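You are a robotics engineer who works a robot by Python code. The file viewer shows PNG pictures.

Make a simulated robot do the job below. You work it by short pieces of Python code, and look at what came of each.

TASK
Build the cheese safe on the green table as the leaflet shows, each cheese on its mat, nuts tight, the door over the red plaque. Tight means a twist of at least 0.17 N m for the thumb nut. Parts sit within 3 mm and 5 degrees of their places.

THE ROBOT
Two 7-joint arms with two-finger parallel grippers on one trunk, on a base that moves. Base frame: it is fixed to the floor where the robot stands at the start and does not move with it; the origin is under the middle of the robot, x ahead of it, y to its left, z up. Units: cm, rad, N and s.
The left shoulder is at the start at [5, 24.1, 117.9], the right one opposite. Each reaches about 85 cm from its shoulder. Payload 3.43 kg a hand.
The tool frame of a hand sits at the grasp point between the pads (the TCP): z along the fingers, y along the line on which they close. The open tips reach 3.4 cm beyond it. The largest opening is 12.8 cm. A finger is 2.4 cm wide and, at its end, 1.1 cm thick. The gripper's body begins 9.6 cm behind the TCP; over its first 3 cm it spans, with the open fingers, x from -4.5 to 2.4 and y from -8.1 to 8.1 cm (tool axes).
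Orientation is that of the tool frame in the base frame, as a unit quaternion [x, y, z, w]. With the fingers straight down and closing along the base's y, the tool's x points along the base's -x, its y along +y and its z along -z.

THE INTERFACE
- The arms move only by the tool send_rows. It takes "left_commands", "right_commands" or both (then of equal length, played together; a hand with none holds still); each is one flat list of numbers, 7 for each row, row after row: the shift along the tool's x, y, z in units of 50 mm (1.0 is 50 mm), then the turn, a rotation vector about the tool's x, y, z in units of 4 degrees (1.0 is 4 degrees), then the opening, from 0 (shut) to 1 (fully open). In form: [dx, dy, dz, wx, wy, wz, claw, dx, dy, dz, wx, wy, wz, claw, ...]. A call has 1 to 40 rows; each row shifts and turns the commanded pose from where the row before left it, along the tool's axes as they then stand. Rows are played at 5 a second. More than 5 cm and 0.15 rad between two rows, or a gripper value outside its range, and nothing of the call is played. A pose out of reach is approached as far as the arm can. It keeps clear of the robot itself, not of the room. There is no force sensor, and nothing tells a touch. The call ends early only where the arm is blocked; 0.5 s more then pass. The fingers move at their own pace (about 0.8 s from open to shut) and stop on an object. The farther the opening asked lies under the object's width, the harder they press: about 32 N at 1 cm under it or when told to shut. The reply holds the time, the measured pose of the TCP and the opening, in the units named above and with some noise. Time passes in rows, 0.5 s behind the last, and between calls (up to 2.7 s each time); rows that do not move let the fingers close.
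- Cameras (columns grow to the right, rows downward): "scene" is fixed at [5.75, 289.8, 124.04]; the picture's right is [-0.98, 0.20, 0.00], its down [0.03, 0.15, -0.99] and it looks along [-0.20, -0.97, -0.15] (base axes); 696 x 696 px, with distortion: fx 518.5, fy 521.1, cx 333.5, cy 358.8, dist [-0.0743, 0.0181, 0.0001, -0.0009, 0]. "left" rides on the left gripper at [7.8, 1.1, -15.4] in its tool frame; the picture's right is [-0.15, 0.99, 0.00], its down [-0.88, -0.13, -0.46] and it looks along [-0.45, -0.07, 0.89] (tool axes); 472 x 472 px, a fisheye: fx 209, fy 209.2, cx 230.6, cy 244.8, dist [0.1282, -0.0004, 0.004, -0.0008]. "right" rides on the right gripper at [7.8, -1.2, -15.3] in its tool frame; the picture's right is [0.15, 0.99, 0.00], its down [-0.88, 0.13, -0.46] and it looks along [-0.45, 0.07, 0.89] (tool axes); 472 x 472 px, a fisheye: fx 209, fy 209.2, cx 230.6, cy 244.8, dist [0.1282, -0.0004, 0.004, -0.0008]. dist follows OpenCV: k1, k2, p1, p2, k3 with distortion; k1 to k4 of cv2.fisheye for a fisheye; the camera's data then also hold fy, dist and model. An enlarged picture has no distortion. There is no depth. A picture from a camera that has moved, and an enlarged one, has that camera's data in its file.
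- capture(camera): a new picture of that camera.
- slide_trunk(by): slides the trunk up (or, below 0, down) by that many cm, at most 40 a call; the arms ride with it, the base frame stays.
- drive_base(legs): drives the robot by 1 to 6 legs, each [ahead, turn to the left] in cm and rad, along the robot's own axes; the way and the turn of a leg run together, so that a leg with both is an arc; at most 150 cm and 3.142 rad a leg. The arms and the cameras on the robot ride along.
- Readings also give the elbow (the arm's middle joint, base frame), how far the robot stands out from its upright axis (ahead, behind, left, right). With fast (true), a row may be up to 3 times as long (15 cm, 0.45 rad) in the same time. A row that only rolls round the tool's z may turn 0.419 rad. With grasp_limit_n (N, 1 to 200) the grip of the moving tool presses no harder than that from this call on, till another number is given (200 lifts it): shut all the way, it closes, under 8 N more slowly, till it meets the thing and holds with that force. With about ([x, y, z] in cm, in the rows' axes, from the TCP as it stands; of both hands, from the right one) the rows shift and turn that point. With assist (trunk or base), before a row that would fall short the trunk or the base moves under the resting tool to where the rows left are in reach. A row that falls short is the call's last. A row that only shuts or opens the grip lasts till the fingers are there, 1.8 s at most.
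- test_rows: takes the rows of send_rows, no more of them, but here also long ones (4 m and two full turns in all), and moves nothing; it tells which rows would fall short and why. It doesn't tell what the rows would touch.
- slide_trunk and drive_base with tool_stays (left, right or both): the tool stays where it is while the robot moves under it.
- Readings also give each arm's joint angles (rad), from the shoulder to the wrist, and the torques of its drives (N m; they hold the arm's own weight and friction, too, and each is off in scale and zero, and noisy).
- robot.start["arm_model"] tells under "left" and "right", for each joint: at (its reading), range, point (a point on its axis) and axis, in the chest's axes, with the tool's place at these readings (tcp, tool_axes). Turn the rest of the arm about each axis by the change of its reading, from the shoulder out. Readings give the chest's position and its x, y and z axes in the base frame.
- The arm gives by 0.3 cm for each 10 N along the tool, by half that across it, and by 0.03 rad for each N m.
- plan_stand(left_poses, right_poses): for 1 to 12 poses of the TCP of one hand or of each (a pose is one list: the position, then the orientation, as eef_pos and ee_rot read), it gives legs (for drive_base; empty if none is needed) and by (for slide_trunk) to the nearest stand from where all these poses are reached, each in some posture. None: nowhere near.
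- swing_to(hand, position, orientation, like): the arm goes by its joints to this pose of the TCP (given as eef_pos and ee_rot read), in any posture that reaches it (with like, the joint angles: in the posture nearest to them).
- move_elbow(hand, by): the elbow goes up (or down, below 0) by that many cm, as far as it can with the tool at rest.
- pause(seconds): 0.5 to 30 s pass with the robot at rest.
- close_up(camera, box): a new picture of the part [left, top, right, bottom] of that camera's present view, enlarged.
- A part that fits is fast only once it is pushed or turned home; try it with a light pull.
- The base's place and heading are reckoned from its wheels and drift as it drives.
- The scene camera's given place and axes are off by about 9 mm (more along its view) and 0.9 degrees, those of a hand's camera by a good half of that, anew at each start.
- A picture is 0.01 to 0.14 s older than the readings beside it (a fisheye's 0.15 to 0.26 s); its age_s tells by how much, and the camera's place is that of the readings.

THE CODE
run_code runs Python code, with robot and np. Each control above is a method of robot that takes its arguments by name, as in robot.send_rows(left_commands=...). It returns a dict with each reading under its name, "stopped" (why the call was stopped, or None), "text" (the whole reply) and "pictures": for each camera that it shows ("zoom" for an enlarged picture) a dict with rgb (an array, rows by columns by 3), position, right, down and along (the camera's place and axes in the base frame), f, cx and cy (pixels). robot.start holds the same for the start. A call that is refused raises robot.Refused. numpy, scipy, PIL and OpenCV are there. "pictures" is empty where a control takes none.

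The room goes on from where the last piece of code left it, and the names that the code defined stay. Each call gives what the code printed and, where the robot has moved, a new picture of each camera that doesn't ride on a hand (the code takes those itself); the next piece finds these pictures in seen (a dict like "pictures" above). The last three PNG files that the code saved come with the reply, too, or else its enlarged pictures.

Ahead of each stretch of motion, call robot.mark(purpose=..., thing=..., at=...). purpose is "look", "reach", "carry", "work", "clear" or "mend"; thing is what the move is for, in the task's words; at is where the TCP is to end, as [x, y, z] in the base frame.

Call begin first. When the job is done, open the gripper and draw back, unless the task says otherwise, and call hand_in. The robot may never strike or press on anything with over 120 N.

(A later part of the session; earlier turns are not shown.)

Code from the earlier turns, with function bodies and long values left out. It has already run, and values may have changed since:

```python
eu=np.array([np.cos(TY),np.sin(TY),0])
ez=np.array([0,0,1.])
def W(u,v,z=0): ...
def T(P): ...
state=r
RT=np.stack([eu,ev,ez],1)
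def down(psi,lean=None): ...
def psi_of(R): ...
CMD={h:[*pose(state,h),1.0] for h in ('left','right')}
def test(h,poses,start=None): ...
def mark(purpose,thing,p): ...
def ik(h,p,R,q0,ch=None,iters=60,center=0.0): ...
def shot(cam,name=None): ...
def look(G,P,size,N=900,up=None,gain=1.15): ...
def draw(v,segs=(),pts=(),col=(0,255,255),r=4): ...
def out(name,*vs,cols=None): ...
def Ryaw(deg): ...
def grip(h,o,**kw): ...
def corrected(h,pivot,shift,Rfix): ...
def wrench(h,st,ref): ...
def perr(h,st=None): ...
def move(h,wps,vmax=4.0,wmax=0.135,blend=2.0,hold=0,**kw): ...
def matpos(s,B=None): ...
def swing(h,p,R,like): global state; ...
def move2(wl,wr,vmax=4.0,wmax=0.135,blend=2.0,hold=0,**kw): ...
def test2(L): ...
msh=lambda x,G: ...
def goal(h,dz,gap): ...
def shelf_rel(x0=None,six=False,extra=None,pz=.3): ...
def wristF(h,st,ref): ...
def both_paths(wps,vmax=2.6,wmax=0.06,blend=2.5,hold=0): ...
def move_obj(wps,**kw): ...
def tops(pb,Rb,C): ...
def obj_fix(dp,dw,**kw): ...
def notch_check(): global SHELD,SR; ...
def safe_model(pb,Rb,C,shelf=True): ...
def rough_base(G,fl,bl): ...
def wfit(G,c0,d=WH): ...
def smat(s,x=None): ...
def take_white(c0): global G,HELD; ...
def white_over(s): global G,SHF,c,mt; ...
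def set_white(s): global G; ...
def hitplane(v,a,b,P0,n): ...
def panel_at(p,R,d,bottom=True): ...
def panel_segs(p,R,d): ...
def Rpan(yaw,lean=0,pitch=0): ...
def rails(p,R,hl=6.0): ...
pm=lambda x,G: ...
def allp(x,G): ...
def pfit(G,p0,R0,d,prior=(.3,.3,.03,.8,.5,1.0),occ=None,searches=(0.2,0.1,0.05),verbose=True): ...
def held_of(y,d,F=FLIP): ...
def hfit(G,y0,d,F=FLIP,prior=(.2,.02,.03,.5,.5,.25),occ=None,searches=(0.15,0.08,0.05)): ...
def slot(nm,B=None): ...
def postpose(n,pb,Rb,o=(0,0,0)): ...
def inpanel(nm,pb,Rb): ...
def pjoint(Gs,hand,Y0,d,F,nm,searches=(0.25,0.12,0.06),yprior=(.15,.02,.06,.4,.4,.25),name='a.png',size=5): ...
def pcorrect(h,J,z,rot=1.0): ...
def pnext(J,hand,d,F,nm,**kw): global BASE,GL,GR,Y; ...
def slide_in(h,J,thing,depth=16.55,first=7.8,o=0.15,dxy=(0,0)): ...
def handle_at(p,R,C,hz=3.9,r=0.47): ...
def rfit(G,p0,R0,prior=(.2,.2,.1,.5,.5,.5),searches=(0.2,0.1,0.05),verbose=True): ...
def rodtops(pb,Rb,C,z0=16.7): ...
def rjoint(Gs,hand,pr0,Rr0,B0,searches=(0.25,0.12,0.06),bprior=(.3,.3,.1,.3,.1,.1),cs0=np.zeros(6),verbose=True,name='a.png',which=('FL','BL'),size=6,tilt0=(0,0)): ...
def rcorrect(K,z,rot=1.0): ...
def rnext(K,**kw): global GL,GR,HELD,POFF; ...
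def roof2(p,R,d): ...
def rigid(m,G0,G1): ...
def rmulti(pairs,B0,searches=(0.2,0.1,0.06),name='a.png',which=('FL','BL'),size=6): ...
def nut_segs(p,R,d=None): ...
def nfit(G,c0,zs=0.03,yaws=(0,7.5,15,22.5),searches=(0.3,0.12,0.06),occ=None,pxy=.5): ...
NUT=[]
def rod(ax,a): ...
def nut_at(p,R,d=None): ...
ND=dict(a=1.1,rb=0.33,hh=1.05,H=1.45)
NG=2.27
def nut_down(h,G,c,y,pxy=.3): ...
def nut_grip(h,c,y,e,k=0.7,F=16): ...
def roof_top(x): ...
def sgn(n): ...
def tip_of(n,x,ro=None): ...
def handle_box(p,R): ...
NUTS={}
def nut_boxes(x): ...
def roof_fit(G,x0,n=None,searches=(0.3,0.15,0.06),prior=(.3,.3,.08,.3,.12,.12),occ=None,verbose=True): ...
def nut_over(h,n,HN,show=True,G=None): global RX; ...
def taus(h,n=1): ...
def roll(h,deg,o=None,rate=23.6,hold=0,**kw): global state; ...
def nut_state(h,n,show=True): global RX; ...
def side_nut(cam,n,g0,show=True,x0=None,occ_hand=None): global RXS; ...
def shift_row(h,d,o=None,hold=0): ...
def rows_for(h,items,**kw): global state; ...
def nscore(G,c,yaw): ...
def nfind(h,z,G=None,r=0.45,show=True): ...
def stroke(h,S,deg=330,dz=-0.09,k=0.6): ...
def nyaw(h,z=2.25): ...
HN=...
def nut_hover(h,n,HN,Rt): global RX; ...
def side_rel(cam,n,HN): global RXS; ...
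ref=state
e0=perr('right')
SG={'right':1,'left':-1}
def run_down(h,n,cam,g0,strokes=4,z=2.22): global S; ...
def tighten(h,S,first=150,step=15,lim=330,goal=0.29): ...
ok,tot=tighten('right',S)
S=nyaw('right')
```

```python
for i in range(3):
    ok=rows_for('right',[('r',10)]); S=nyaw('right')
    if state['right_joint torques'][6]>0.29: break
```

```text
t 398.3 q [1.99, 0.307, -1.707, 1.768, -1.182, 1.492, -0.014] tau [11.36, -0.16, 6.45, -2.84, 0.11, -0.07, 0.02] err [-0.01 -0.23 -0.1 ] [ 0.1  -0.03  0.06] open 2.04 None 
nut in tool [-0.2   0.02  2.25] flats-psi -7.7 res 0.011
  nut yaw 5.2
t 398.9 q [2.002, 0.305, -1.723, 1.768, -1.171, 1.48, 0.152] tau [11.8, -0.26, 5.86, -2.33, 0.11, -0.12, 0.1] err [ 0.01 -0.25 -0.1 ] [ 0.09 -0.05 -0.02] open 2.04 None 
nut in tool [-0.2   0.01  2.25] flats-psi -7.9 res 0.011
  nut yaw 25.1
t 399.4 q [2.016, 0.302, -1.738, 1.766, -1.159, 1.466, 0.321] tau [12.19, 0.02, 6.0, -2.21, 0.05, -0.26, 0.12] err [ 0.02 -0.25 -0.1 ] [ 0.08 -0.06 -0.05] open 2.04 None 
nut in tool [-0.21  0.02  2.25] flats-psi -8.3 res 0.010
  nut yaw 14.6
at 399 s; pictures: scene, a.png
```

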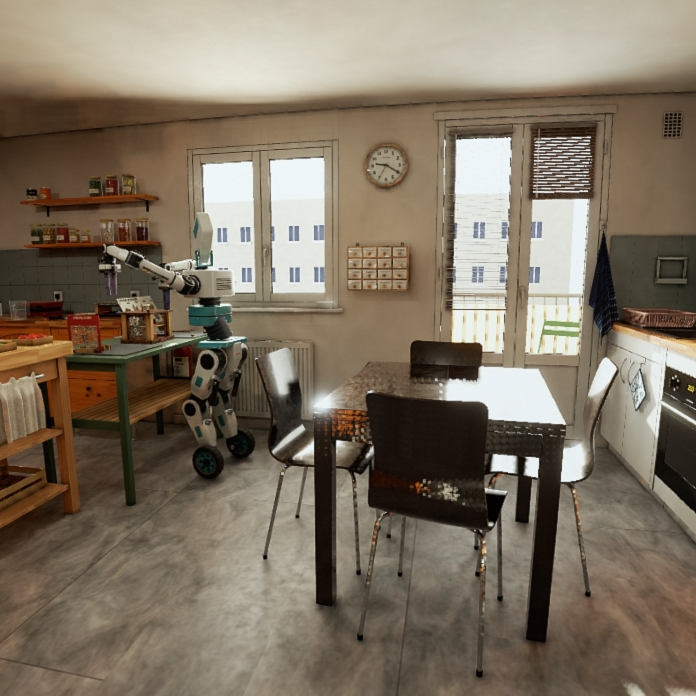

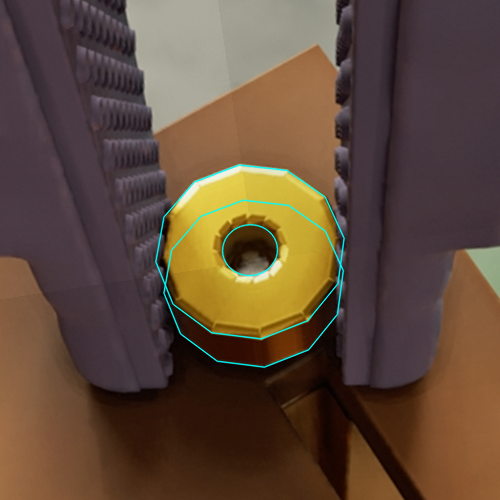

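```python
def finish(h,step=10,n=12,goal=0.3,z=2.25):
    global S
    for i in range(n):
        ok=rows_for(h,[('r',step)]); S=nyaw(h,z)
        if not ok or SG[h]*state[h+'_joint torques'][6]>goal or abs(state[h+'_joint angles'][6])>2.8: break
finish('right',n=8)
```

```text
t 400.3 q [2.032, 0.3, -1.756, 1.766, -1.145, 1.454, 0.487] tau [12.21, 0.66, 7.09, -3.02, 0.02, -0.07, 0.07] err [ 0.04 -0.27 -0.11] [ 0.07 -0.07 -0.2 ] open 2.04 None 
nut in tool [-0.2   0.02  2.25] flats-psi -8.1 res 0.010
  nut yaw 5.1
t 400.9 q [2.047, 0.298, -1.773, 1.77, -1.134, 1.438, 0.654] tau [12.67, -0.27, 7.28, -2.27, 0.59, -0.33, 0.27] err [ 0.01 -0.25 -0.07] [-0.08  0.14 -0.37] open 2.04 None 
nut in tool [-0.2   0.03  2.25] flats-psi -7.7 res 0.012
  nut yaw 25.7
t 401.5 q [2.065, 0.293, -1.791, 1.772, -1.122, 1.424, 0.822] tau [12.3, -0.12, 7.0, -2.45, 0.82, -0.32, 0.38] err [-0.01 -0.26 -0.07] [-0.3   0.02 -0.39] open 2.05 None 
nut in tool [-0.19  0.02  2.25] flats-psi -7.2 res 0.012
  nut yaw 16.2
at 401 s; pictures: scene, a.png
```

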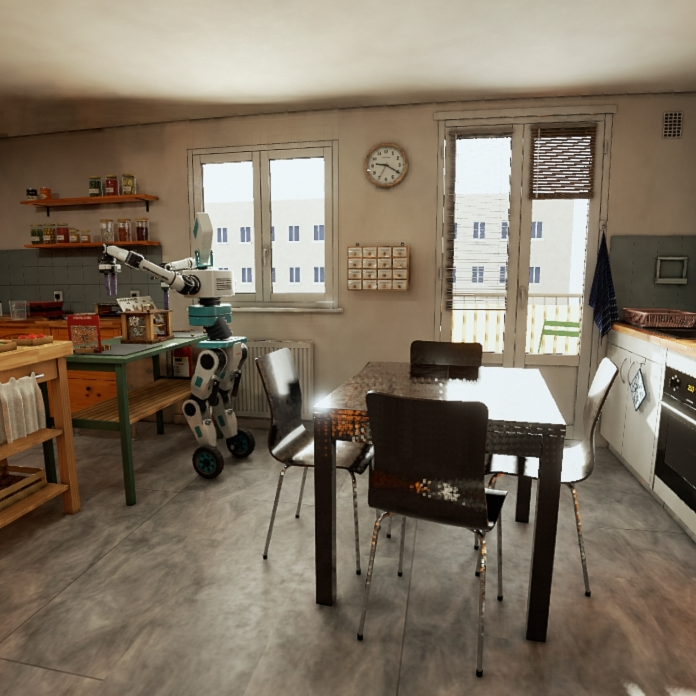

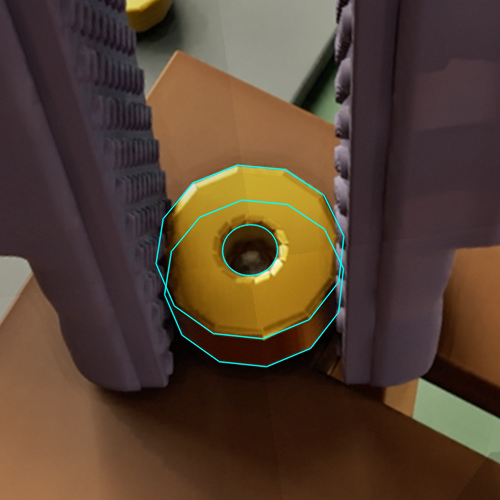

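```python
g=side_nut('left','FR',0.06); NUTS['FR']=1.45
p0=CMD['right'][0]; print(psi_of(CMD['right'][1]))
mark('clear','thumb nut',p0+[0,0,5]); grip('right',0.3,quiet=True); S=nyaw('right')
Rg=down(122); gr=NUT[2]+[0,0,NG]+RT@[0.05,0.3,0]
wp=[dict(p=p0+[0,0,4.5],v=3),dict(p=W(55,-58,108),R=down(70)),dict(p=gr+[0,0,9],R=Rg),dict(p=gr+[0,0,3.2],v=2.5)]
t=test('right',[(w['p'],w.get('R',CMD['right'][1] if i==0 else Rg)) for i,w in enumerate(wp)]+[(gr,Rg)])
if 'every' in t['text']:
    mark('reach','thumb nut',gr)
    ok=move('right',wp,vmax=4.5,wmax=0.145,hold=2)
    G=shot('right'); c,y=nfit(G,NUT[2],zs=0.01); print('in tool',G['tool'][1].T@(c-G['tool'][0]))
    v=look(G,c,8,N=600,up=eu); draw(v,nut_segs(c,Ryaw(y))); out('a.png',v)
```

```text
side: roof [ 71.38 -31.05 101.13  -0.44] tip [ 62.91 -42.27 102.05] gap 0.077 flats-psi -1.9
23.00003138715246
nut in tool [-0.16  0.12  2.25] flats-psi -6.3 res 0.015
  nut yaw 16.6
every row is in reach
t 406.8 rows 20 chest z 118.3
right T [ 50.9  -71.14  89.33] psi 121.9 open 3.85 | err [ 0.01 -0.21 -0.09] deg [ 0.    0.   -0.06] q [1.646, 1.429, -1.857, 2.3, -1.705, 1.405, -1.408] tau [6.63, -0.8, 5.51, 0.93, -0.01, 0.06, 0.03]
nut [ 50.8  -70.94  83.95] yaw 24.3 a,rb [1.09 0.35] res 0.01 66
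in tool [0.29 0.06 5.44]
at 407 s; pictures: scene, a.png
```

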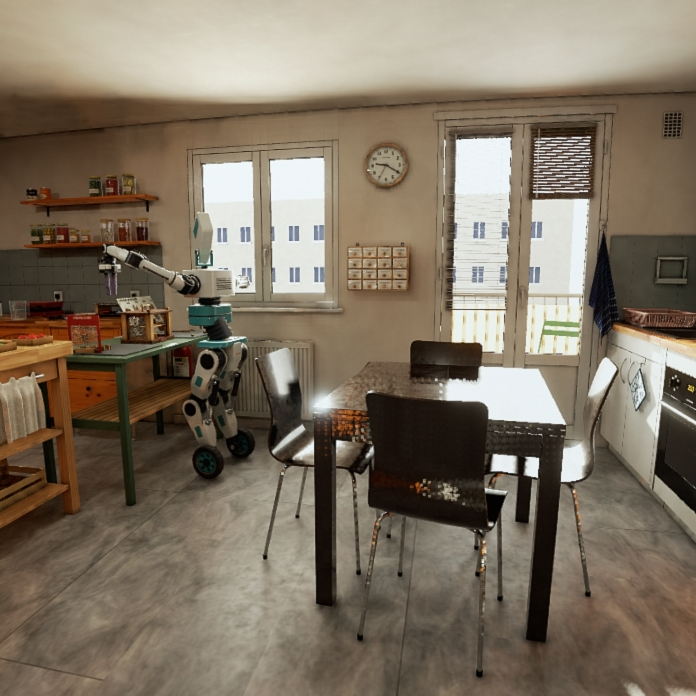

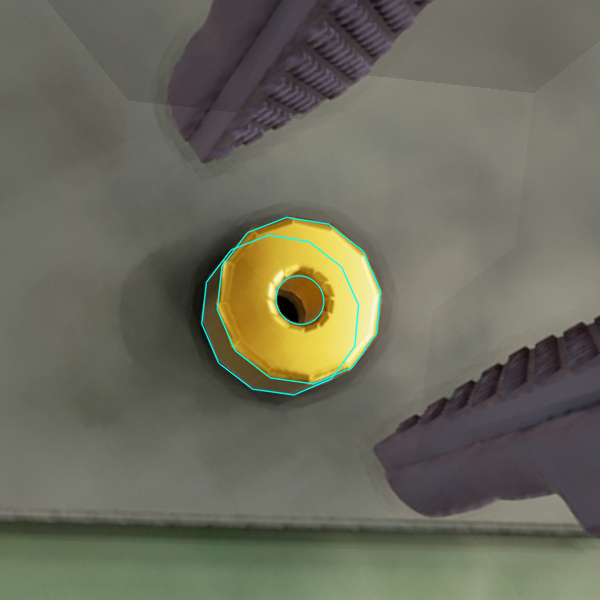

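```python
G,c,y,e=nut_down('right',G,c,y)
go=np.abs(e[:2]).max()<0.3 and abs(e[2]-NG)<0.2
if go:
    G,c,y,HN=nut_grip('right',c,y,e,k=0.5); go=abs(HN[0])<0.12 and state['right_opening']<2.15
    v=look(G,c,6,N=600,up=eu); draw(v,nut_segs(c,Ryaw(y))); out('a.png',v)
if go:
    RX=np.array([71.52,-30.92,101.25,-0.42,0,0])
    for ps_ in (195,205):
        q,e_,m,el=ik('right',tip_of('BR',RX)+[0,0,3.9],down(ps_),np.array([1.8,0,-1.7,.9,-1.1,1.5,-2.6]),None,iters=120,center=0.0); print(ps_,np.round(q,2))
    Rt=down(202); tg=tip_of('BR',RX)+[0,0,4.3+ND['H']]-Rt@HN+RT@[-0.05,0.2,0]; p0=CMD['right'][0]
    wp=[dict(p=p0+[0,0,5],v=3),dict(p=W(60,-61,104),R=down(150)),dict(p=W(72,-50,111),R=down(185)),dict(p=tg+[0,0,0.8],R=Rt),dict(p=tg,v=1.5)]
    t=test('right',[(w['p'],w.get('R',Rt)) for w in wp[1:]]+[(tg-[0,0,5],Rt)]+[(tg-[0,0,5],down(202-a)) for a in (110,220,330)])
    if 'every' in t['text']:
        mark('carry','thumb nut',tg-[0,0,4.8])
        ok=move('right',wp,vmax=4.5,wmax=0.145,hold=2)
        G,bot,tip,tilt=nut_hover('right','BR',HN,Rt); print(tilt)
```

```text
nut [ 50.79 -70.93  83.95] yaw 21.8 a,rb [1.1  0.37] res 0.011 66
in tool [-0.07 -0.14  2.31] psi 114.62184362522996
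nut [ 50.93 -70.91  83.96] yaw 22.5 a,rb [1.1  0.37] res 0.009 58
held [-0.06  0.01  2.32] open 2.19 psi 114.62521665521759
at 409 s; pictures: scene, a.png
```

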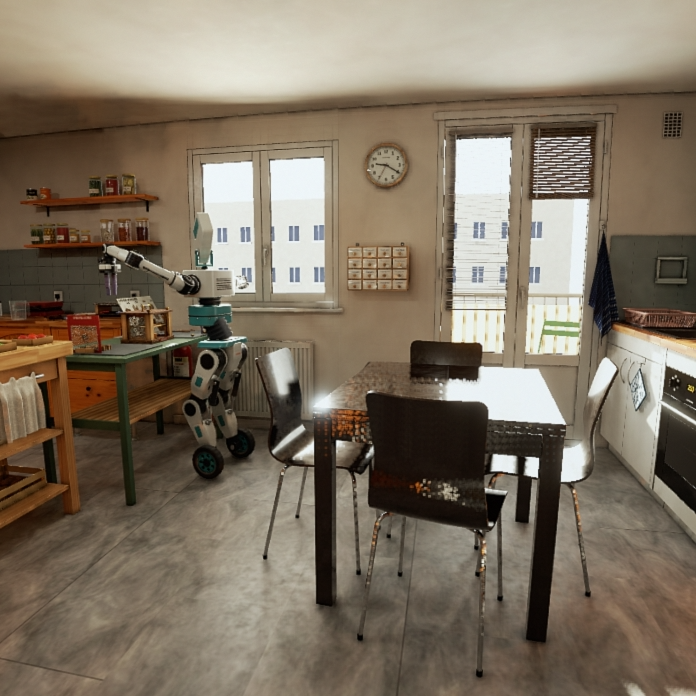

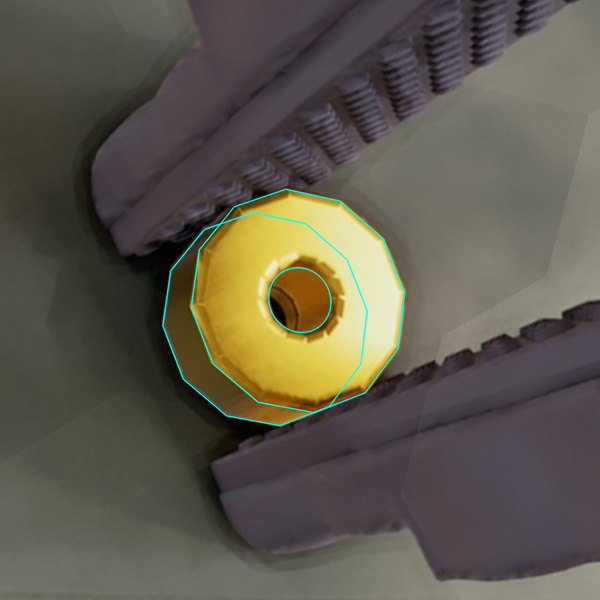

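```python
RX=np.array([71.52,-30.92,101.25,-0.42,0,0])
Rt=down(202); tg=tip_of('BR',RX)+[0,0,4.3+ND['H']]-Rt@HN+RT@[-0.05,0.2,0]; p0=CMD['right'][0]
mark('carry','thumb nut',tg-[0,0,4.8])
ok=move('right',[dict(p=p0+[0,0,4],v=2)],blend=1.0)
S=nfind('right',HN[2],r=0.3); print(state['right_opening'])
for ps_ in (195,205):
    q,e_,m,el=ik('right',tip_of('BR',RX)+[0,0,3.9],down(ps_),np.array([1.8,0,-1.7,.9,-1.1,1.5,-2.6]),None,iters=120,center=0.0); print(ps_,np.round(q,2))
wp=[dict(p=p0+[0,0,7],v=3),dict(p=W(60,-61,104),R=down(150)),dict(p=W(72,-50,111),R=down(185)),dict(p=tg+[0,0,0.8],R=Rt),dict(p=tg,v=1.5)]
t=test('right',[(w['p'],w.get('R',Rt)) for w in wp[1:]]+[(tg-[0,0,5],Rt)]+[(tg-[0,0,5],down(202-a)) for a in (110,220,330)])
```

```text
t 410.4 rows 3 chest z 118.23
right T [ 50.88 -71.02  90.24] psi 114.6 open 2.18 | err [ 0.07 -0.34 -0.01] deg [0.04 0.11 0.25] q [1.717, 1.428, -1.899, 2.313, -1.679, 1.422, -1.271] tau [6.51, -1.47, 5.54, 0.53, 0.03, 0.04, 0.0]
nut in tool [-0.06  0.02  2.32] flats-psi -1.8 res 0.015
2.18
195 [ 1.89 -0.03 -1.78  0.86 -1.19  1.62 -2.7 ]
205 [ 1.88 -0.03 -1.76  0.86 -1.21  1.63 -2.87]
every row is in reach
at 410 s; pictures: scene, a.png
```

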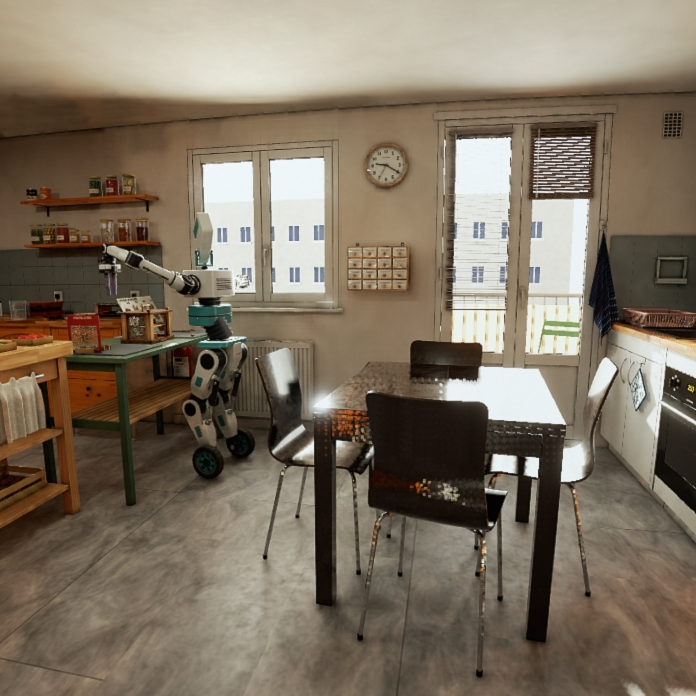

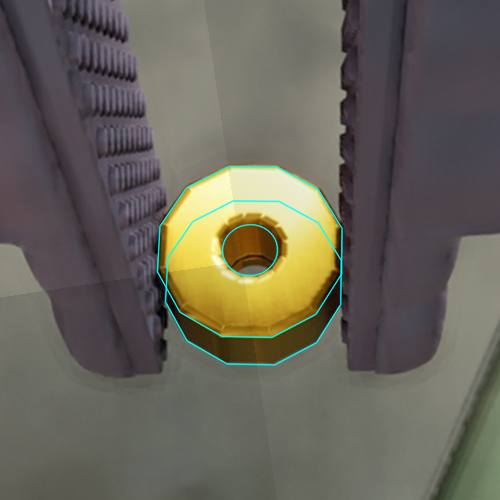

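```python
ok=move('right',wp,vmax=4.5,wmax=0.145,hold=2)
S=nfind('right',HN[2],r=0.3,show=False); HN=S['e'].copy()
G,bot,tip,tilt=nut_hover('right','BR',HN,Rt); print(tilt)
```

```text
t 413.9 rows 17 chest z 118.21
right T [ 79.57 -42.23 110.08] psi -158.0 open 2.18 | err [-0.02 -0.14 -0.17] deg [0.11 0.04 0.01] q [1.874, -0.051, -1.583, 0.777, -1.335, 1.766, -2.838] tau [14.78, 0.49, 4.21, -1.62, -0.04, 0.12, 0.02]
nut in tool [-0.07 -0.    2.32] flats-psi -1.6 res 0.014
fit [71.594, -30.875, 101.195, -0.419, -0.075, 0.064] 
 sd [0.008, 0.004, 0.013, 0.032, 0.061, 0.076] [(83, 76, 0.6)]
tip in tool [-0.26 -0.02  7.99]
[-0.03 -0.07  0.  ]
at 414 s; pictures: scene, b.png
```

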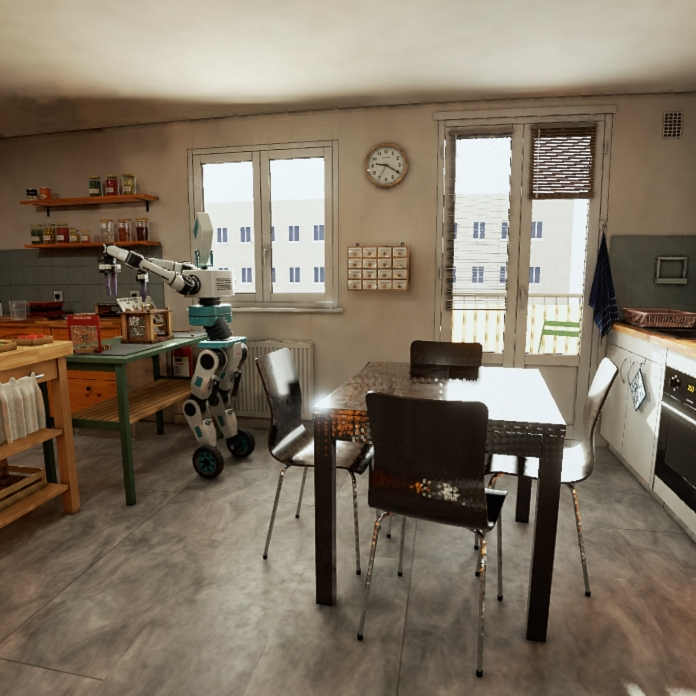

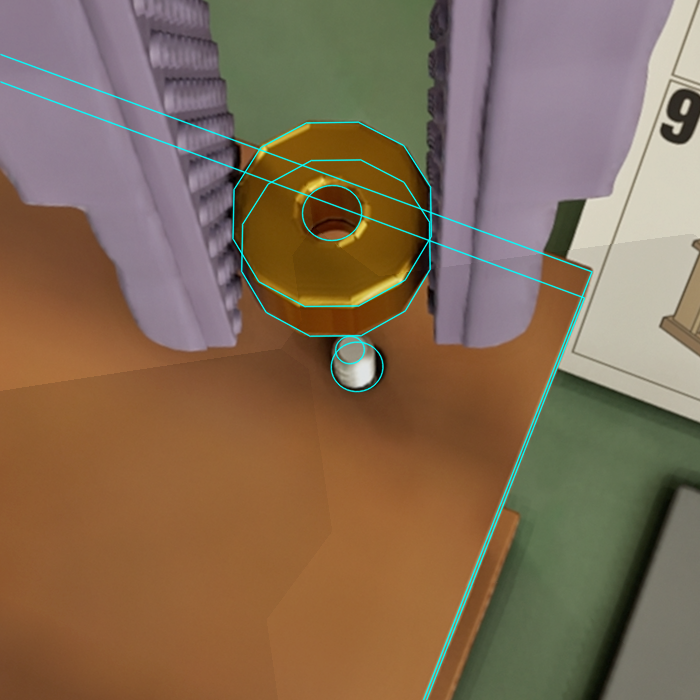

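```python
p,R=corrected('right',bot,tip+[0,0,0.2]-bot,np.eye(3))
ok=move('right',[dict(p=p,R=R,v=1.6)],blend=1.0,hold=2)
bot,tip,tilt=nut_over('right','BR',HN); side_rel('left','BR',HN)
```

```text
t 415.2 rows 6 chest z 118.21
right T [ 79.75 -42.27 106.12] psi -158.0 open 2.18 | err [-0.02 -0.23 -0.1 ] deg [0.11 0.04 0.01] q [1.812, -0.023, -1.606, 0.85, -1.361, 1.7, -2.805] tau [15.63, 0.74, 4.88, -1.42, -0.04, 0.09, -0.01]
roof [ 71.56 -30.9  101.15  -0.27  -0.18   0.09] 
nut bottom - tip [-0.05 -0.05  0.23] turn needed [-0.21 -0.06]
side: nut bottom - tip [-0.07 -0.07  0.32] view [-0.17 -0.99 -0.82] points 12
at 415 s; pictures: scene, a.png
```

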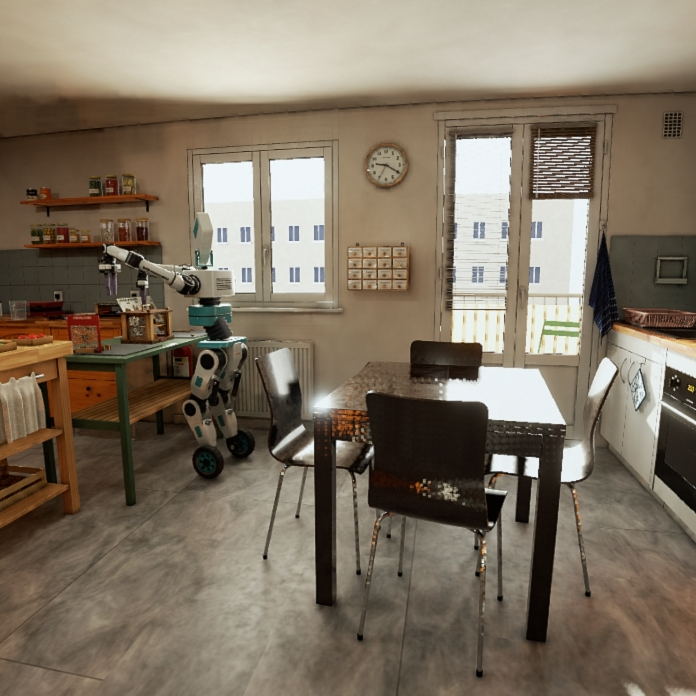

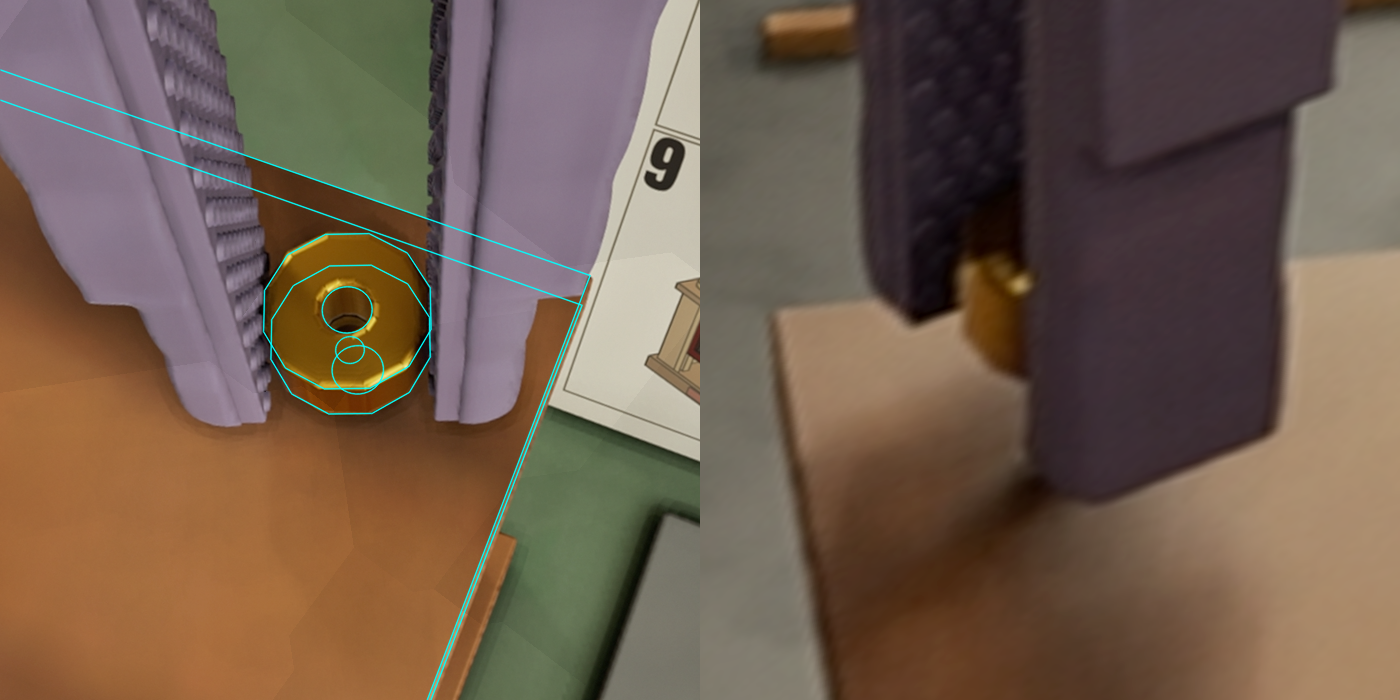

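```python
ref=state; e0=perr('right'); p=CMD['right'][0]+RT@[0.04,0.035,-0.1]
ok=move('right',[dict(p=p,n=1),dict(p=p-[0,0,0.8],n=2)],blend=0.01,hold=2)
print('lag',perr('right')-e0,'wrench',wrench('right',state,ref))
S=nfind('right',HN[2],r=0.3,show=False)
bot,tip,tilt=nut_over('right','BR',S['e'])
```

```text
t 416.5 rows 6 chest z 118.21
right T [ 79.81 -42.27 105.35] psi -158.1 open 2.14 | err [-0.01 -0.28  0.03] deg [ 0.04 -0.11 -0.1 ] q [1.798, -0.021, -1.611, 0.855, -1.37, 1.686, -2.801] tau [14.01, 0.01, 4.34, -0.94, 0.02, -0.14, 0.01]
lag [ 0.02 -0.04  0.13] wrench (array([ 0.79, -0.88,  3.58]), array([0.  , 0.32, 0.02]))
nut in tool [-0.02  0.    2.32] flats-psi 4.7 res 0.013
roof [ 71.57 -30.94 101.21  -0.3   -0.23   0.04] 
nut bottom - tip [-0.   -0.09 -0.58] turn needed [-0.18  0.05]
at 417 s; pictures: scene, a.png
```

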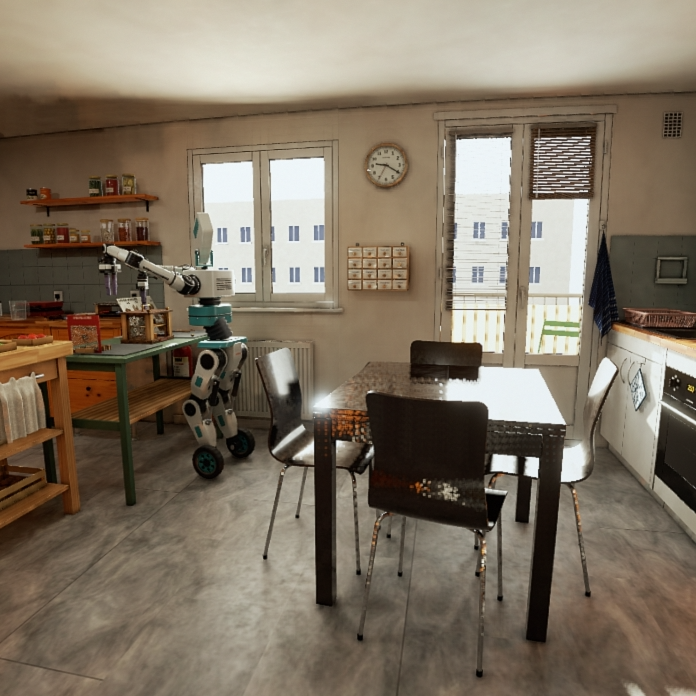

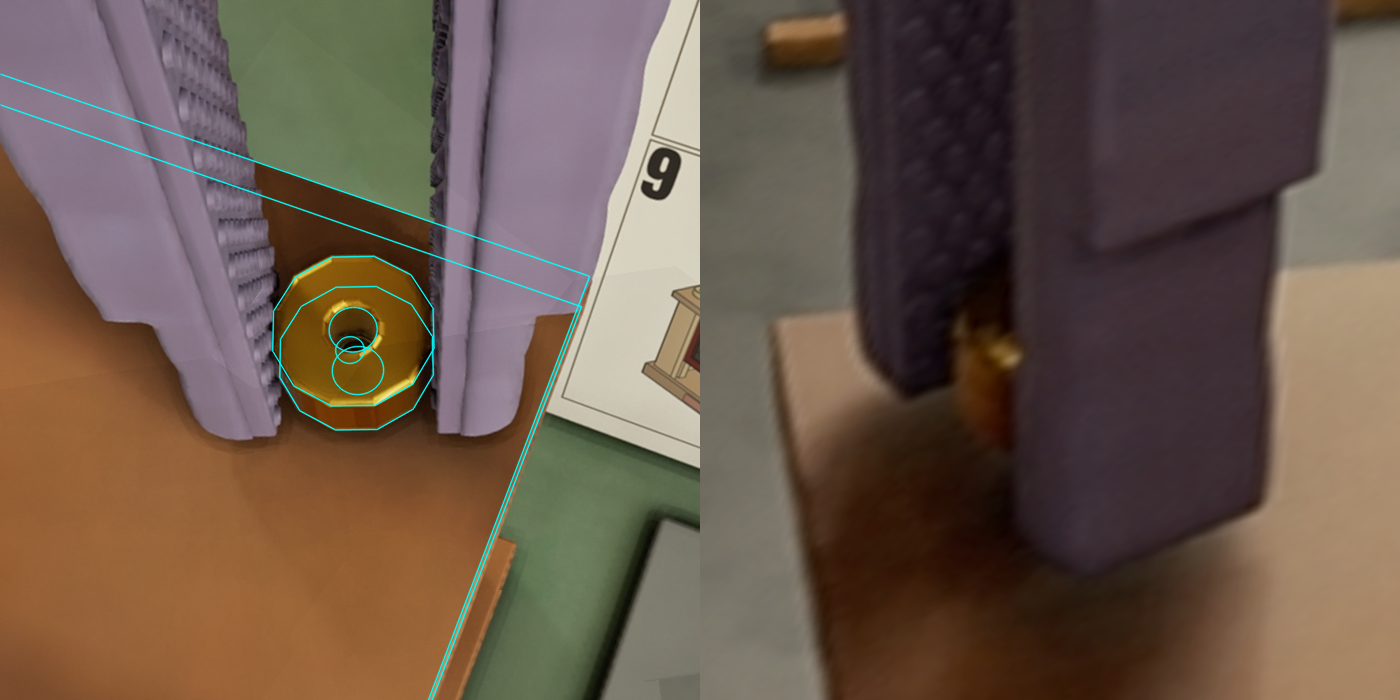

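```python
def run_down(h,n,cam,g0,strokes=4,z=2.22):
    global S
    g=g0; mark('work','thumb nut',CMD[h][0]-[0,0,0.4]); vs=[]
    for i in range(strokes):
        if i==0: ok=rows_for(h,[('r',330)]); t7=state[h+'_joint torques'][6]
        else: ok,t7=stroke(h,S,dz=0.0 if i==1 else -0.09)
        if not ok or abs(t7)>0.17 or state[h+'_opening']>2.27: print('stop at stroke',i); return False
        ok=rows_for(h,[('o',0.27),('r',-330),('h',2)])
        if cam: g=side_nut(cam,n,g-0.09)
        S=nfind(h,z if i==0 else z+0.09,show=False); vs.append(dict(rgb=S['v']['rgb'][30:470,30:470])); out('a.png',*vs)
        if not ok or S['res']>0.022 or np.linalg.norm(S['w'])>0.35: print('check at stroke',i); return False
    return True
ok=run_down('right','BR',None,0.45,z=2.27); print(ok)
```

```text
t 419.8 q [1.981, -0.066, -2.035, 0.86, -0.941, 1.503, 2.882] tau [16.04, 1.92, 4.31, -4.07, -0.2, -0.17, 0.03] err [-0.05 -0.27 -0.17] [-0.22 -0.06  0.15] open 2.05 None 
t 423.8 q [1.806, -0.019, -1.632, 0.86, -1.349, 1.676, -2.803] tau [14.94, 0.26, 4.65, -1.54, -0.01, 0.03, 0.07] err [-0.05 -0.3  -0.16] [ 0.    0.   -0.01] open 3.49 None 
nut in tool [-0.02 -0.04  2.27] flats-psi 6.7 res 0.011
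t 428.3 q [1.983, -0.07, -2.042, 0.859, -0.939, 1.508, 2.885] tau [16.69, 0.08, 5.63, -4.67, 0.29, -1.83, 0.06] err [-0.07 -0.42 -0.33] [-0.14  0.56  0.37] open 2.05 None 
t 432.2 q [1.798, -0.019, -1.62, 0.857, -1.361, 1.677, -2.803] tau [14.77, 0.86, 4.65, -0.98, -0.07, -0.04, 0.07] err [ 0.04 -0.2  -0.13] [-0.11  0.   -0.01] open 3.45 None 
nut in tool [-0.01  0.01  2.36] flats-psi -4.9 res 0.012
t 436.5 q [1.981, -0.07, -2.04, 0.853, -0.937, 1.508, 2.878] tau [16.97, 0.74, 5.06, -5.2, -0.23, -1.55, 0.07] err [-0.16 -0.34 -0.09] [-0.31  0.28  0.26] open 2.08 None 
t 440.2 q [1.785, -0.014, -1.593, 0.867, -1.388, 1.688, -2.803] tau [14.92, 0.82, 4.77, -0.96, -0.02, -0.01, 0.06] err [ 0.04 -0.31 -0.03] [-0.12 -0.11 -0.35] open 3.47 None 
nut in tool [ 0.08 -0.04  2.36] flats-psi 6.8 res 0.012
t 444.8 q [1.983, -0.065, -2.044, 0.871, -0.939, 1.497, 2.883] tau [15.7, 0.48, 4.65, -4.24, -0.03, -0.96, 0.06] err [-0.16 -0.32 -0.08] [ 0.03  0.36 -0.1 ] open 2.11 None 
t 448.9 q [1.794, -0.012, -1.607, 0.873, -1.374, 1.682, -2.794] tau [15.08, 0.95, 4.95, -0.89, 0.02, -0.01, -0.02] err [-0.04 -0.22 -0.05] [ 0.    0.   -0.12] open 3.48 None 
nut in tool [-0.09 -0.03  2.36] flats-psi -4.8 res 0.010
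True
at 449 s; pictures: scene, a.png
```

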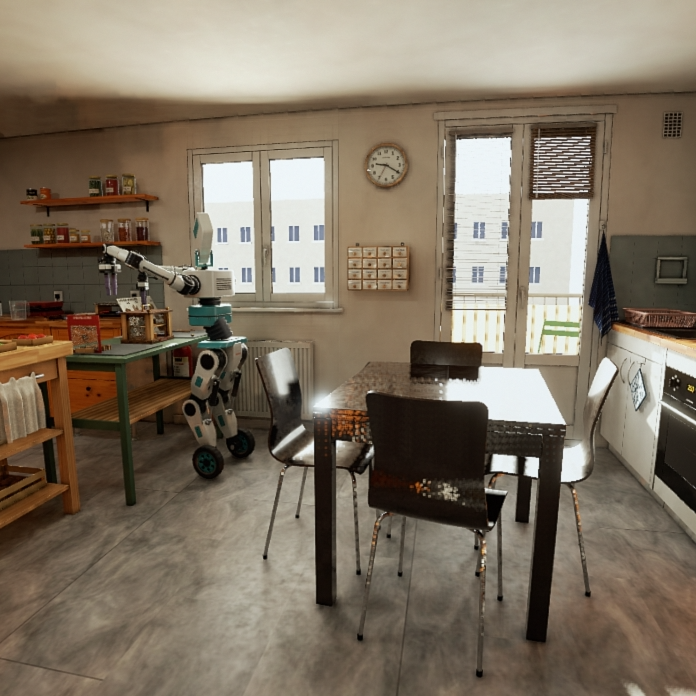

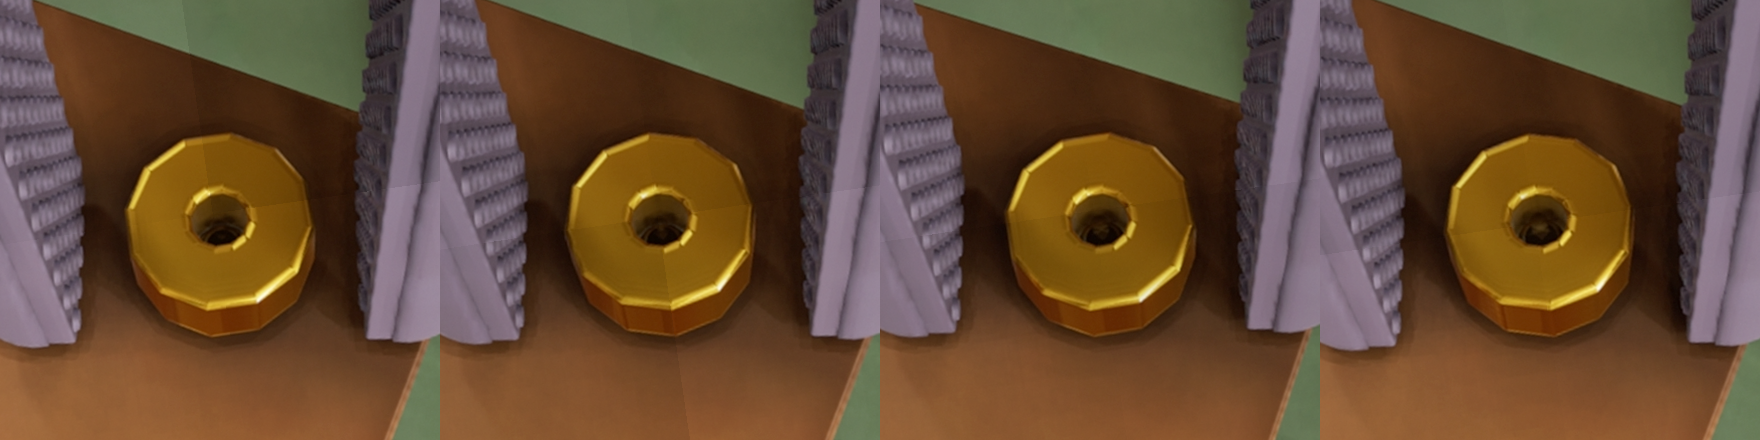

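```python
def tighten(h,S,first=160,step=15,lim=330,goal=0.31):
    d=(0.6*S['w'] if np.linalg.norm(S['w'])>0.06 else np.zeros(3))+[0,0,-0.06]
    ok=rows_for(h,[('s',d),('o',0.0),('r',first)],grasp_limit_n=200); tot=first
    while ok:
        t7=SG[h]*state[h+'_joint torques'][6]; nyaw(h)
        if t7>goal: return True,tot
        s=8 if t7>0.2 else step
        if tot+s>lim or tot>first+100: return False,tot
        ok=rows_for(h,[('r',s)]); tot+=s
    return False,tot
ok,tot=tighten('right',S); print(ok,tot)
```

```text
t 451.6 q [1.852, -0.023, -1.751, 0.869, -1.239, 1.621, -0.017] tau [16.29, 0.16, 5.6, -2.37, -0.06, -1.16, 0.06] err [-0.18 -0.33 -0.09] [-0.15 -0.49  0.2 ] open 2.14 None 
nut in tool [0.   0.02 2.25] flats-psi -5.8 res 0.010
  nut yaw 6.1
t 452.1 q [1.857, -0.028, -1.763, 0.86, -1.227, 1.614, 0.237] tau [16.33, 0.56, 5.31, -3.27, -0.3, -0.8, 0.06] err [ 0.06 -0.33 -0.15] [-0.23 -0.12  0.18] open 2.07 None 
nut in tool [-0.2   0.04  2.25] flats-psi 5.9 res 0.010
  nut yaw 2.7
t 453.3 q [1.874, -0.031, -1.806, 0.862, -1.183, 1.593, 0.49] tau [17.75, 0.86, 5.73, -2.67, -0.26, -0.13, 0.08] err [ 0.08 -0.35 -0.15] [-0.02 -0.23 -0.02] open 2.03 None 
nut in tool [-0.22  0.02  2.25] flats-psi 6.6 res 0.013
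  nut yaw 18.7
t 454.1 q [1.883, -0.024, -1.822, 0.878, -1.169, 1.578, 0.75] tau [17.61, 0.48, 6.14, -3.51, 0.0, -0.37, 0.25] err [-0.   -0.34 -0.11] [ 0.05  0.22 -0.26] open 2.03 None 
nut in tool [-0.22  0.02  2.25] flats-psi 8.5 res 0.015
  nut yaw 5.8
t 454.7 q [1.887, -0.026, -1.831, 0.874, -1.161, 1.576, 0.885] tau [18.12, 0.75, 5.88, -3.77, 0.0, -0.38, 0.3] err [ 0.01 -0.35 -0.11] [ 0.    0.   -0.31] open 2.03 None 
nut in tool [-0.22  0.02  2.25] flats-psi 8.1 res 0.015
  nut yaw 27.4
t 455.4 q [1.89, -0.03, -1.84, 0.869, -1.15, 1.574, 1.021] tau [17.96, 0.32, 6.35, -3.67, 0.36, -0.56, 0.4] err [ 0.02 -0.37 -0.11] [-0.11  0.04 -0.3 ] open 2.05 None 
nut in tool [-0.24  0.02  2.25] flats-psi 9.9 res 0.016
  nut yaw 21.2
True 221
at 455 s; pictures: scene, a.png
```

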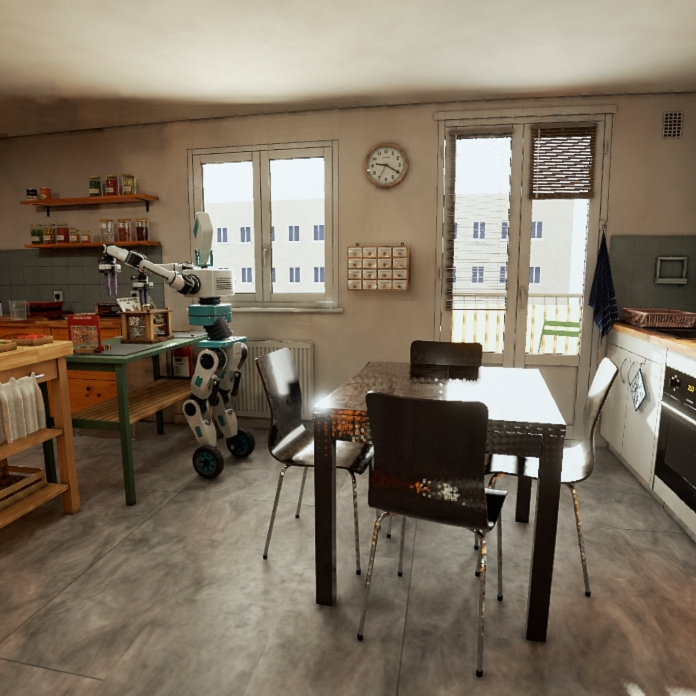

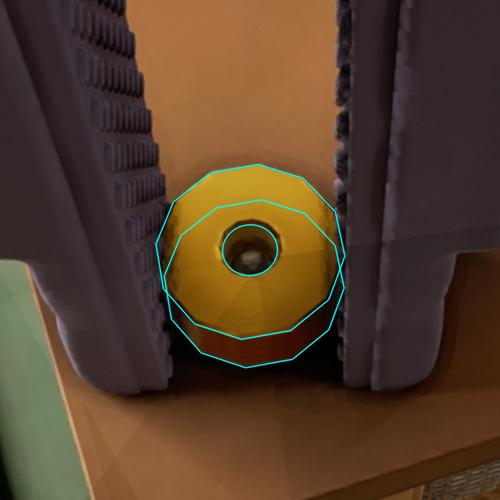

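```python
NUTS['BR']=1.45
pR=CMD['right'][0]; pL=CMD['left'][0]; Rg=down(6.7); gl=NUT[0]+[0,0,NG]+RT@[0.1,0.1,0]; park=(W(72,-59,114),down(0))
t=test2([dict(left=(W(72,-14,115),down(-5)),right=(pR+[0,0,6],CMD['right'][1])),dict(left=(W(62,-30,113),down(0)),right=(W(75,-54,113),down(-5))),dict(left=(W(52.5,-49,108),Rg),right=park),dict(left=(gl+[0,0,9],Rg),right=park),dict(left=(gl,Rg),right=park),
  dict(left=(W(53,-50,107),down(25)),right=park),dict(left=(W(65,-36,113),down(75)),right=park),dict(left=(tip_of('BL',RX)+[0,0,8],down(112)),right=park),dict(left=(tip_of('BL',RX)+[0,0,3],down(112)),right=park)])
if 'every' in t['text']:
    mark('clear','thumb nut',pR+[0,0,6]); grip('right',0.3,quiet=True); S=nyaw('right')
    mark('reach','thumb nut',gl)
    wr=[dict(p=pR+[0,0,6],v=3),dict(p=park[0],R=park[1]),dict(p=park[0],n=9)]
    wl=[dict(p=W(62,-30,113),R=down(0)),dict(p=W(52.3,-50,108),R=Rg),dict(p=gl+[0,0,9]),dict(p=gl+[0,0,3.2],v=2.5)]
    ok=move2(wl,wr,vmax=4.5,hold=2)
    G=shot('left'); c,y=nfit(G,NUT[0],zs=0.01,searches=(0.4,0.2,0.1,0.06)); print('in tool',G['tool'][1].T@(c-G['tool'][0]))
    v=look(G,c,8,N=700,up=eu); draw(v,nut_segs(c,Ryaw(y))); v2=look(shot('right'),W(70,-32,101),36,N=700,up=ez); out('a.png',v,v2)
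```

```text
every row is in reach
nut in tool [-0.14  0.11  2.25] flats-psi 9.8 res 0.016
  nut yaw 20.7
t 462.7 rows 22 chest z 118.36
left T [ 51.51 -53.73  89.5 ] psi 6.9 open 3.93 | err [-0.01 -0.17  0.08] deg [-0.11 -0.03  0.25] q [1.707, -0.307, -1.845, 1.527, -1.421, 1.264, 2.073] tau [10.79, 2.19, 5.55, -1.45, -0.12, 0.06, -0.04]
right T [ 72.   -59.16 113.94] psi -0.0 open 3.85 | err [ 0.   -0.16 -0.06] deg [-0.14  0.09 -0.04] q [2.105, 0.529, -1.791, 1.365, -1.134, 1.724, 0.66] tau [13.01, -1.81, 5.9, -2.34, -0.06, -0.01, 0.03]
nut [ 51.52 -53.52  83.95] yaw 9.9 a,rb [1.08 0.35] res 0.013 66
in tool [-0.03 -0.24  5.54]
at 463 s; pictures: scene, a.png
```

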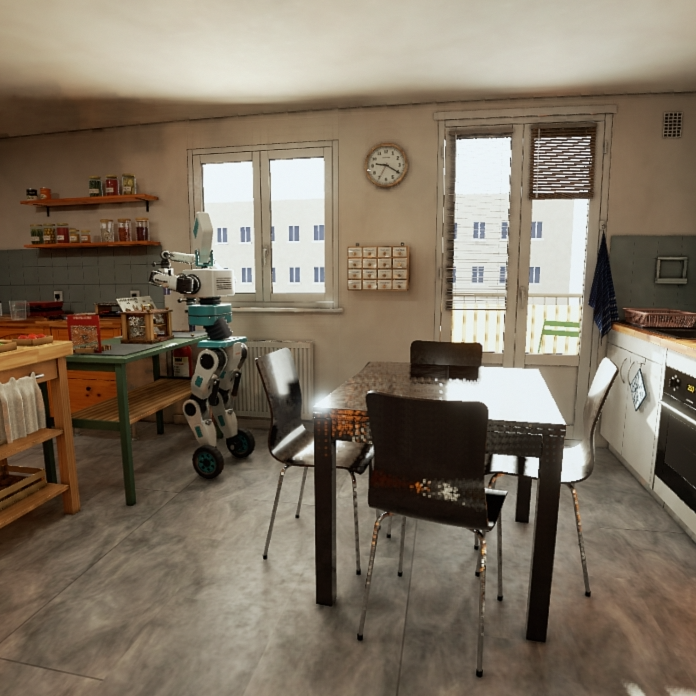

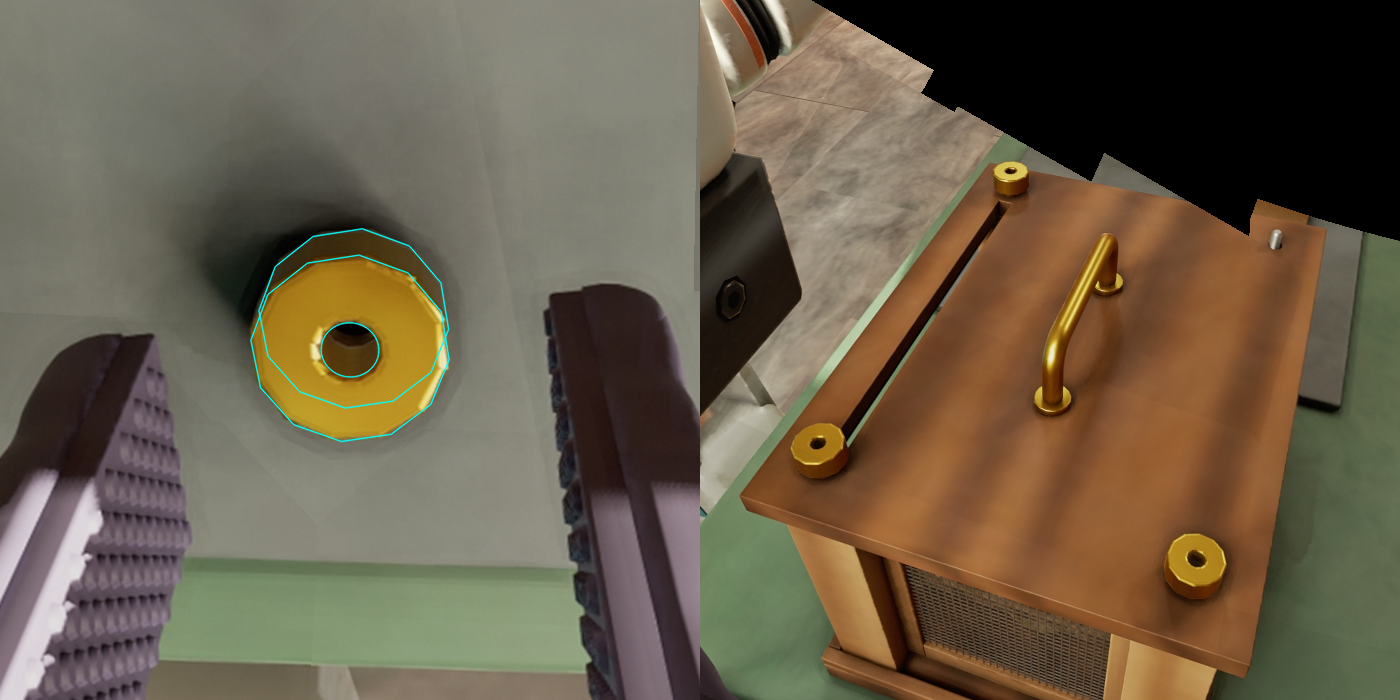

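```python
print('elbow',T(np.array(state['left_elbow'])))
G,c,y,e=nut_down('left',G,c,y); print('elbow',T(np.array(state['left_elbow'])))
go=np.abs(e[:2]).max()<0.3 and abs(e[2]-NG)<0.22
if go:
    G,c,y,HN=nut_grip('left',c,y,e,k=0.5)
    v=look(G,c,6,N=600,up=eu); draw(v,nut_segs(c,Ryaw(y))); out('a.png',v)
for ps_ in (105,115):
    q,e_,m,el=ik('left',tip_of('BL',RX)+[0,0,3.9],down(ps_),np.array([2.0,.66,-1.9,1.46,-1.2,1.58,2.7]),None,iters=120,center=0.0); print(ps_,np.round(q,2))
```

```text
elbow [ 60.38 -26.16 121.72]
nut [ 51.34 -53.48  83.95] yaw 4.8 a,rb [1.1  0.35] res 0.013 66
in tool [-0.04 -0.07  2.28] psi 9.627107434870425
elbow [ 60.41 -26.39 118.71]
nut [ 51.33 -53.54  83.95] yaw 4.4 a,rb [1.11 0.35] res 0.009 50
held [-0.07 -0.02  2.27] open 2.19 psi 9.62227965930836
105 [ 2.02  0.65 -1.9   1.44 -1.21  1.58  2.73]
115 [ 2.03  0.65 -1.91  1.44 -1.2   1.57  2.9 ]
at 466 s; pictures: scene, a.png
```

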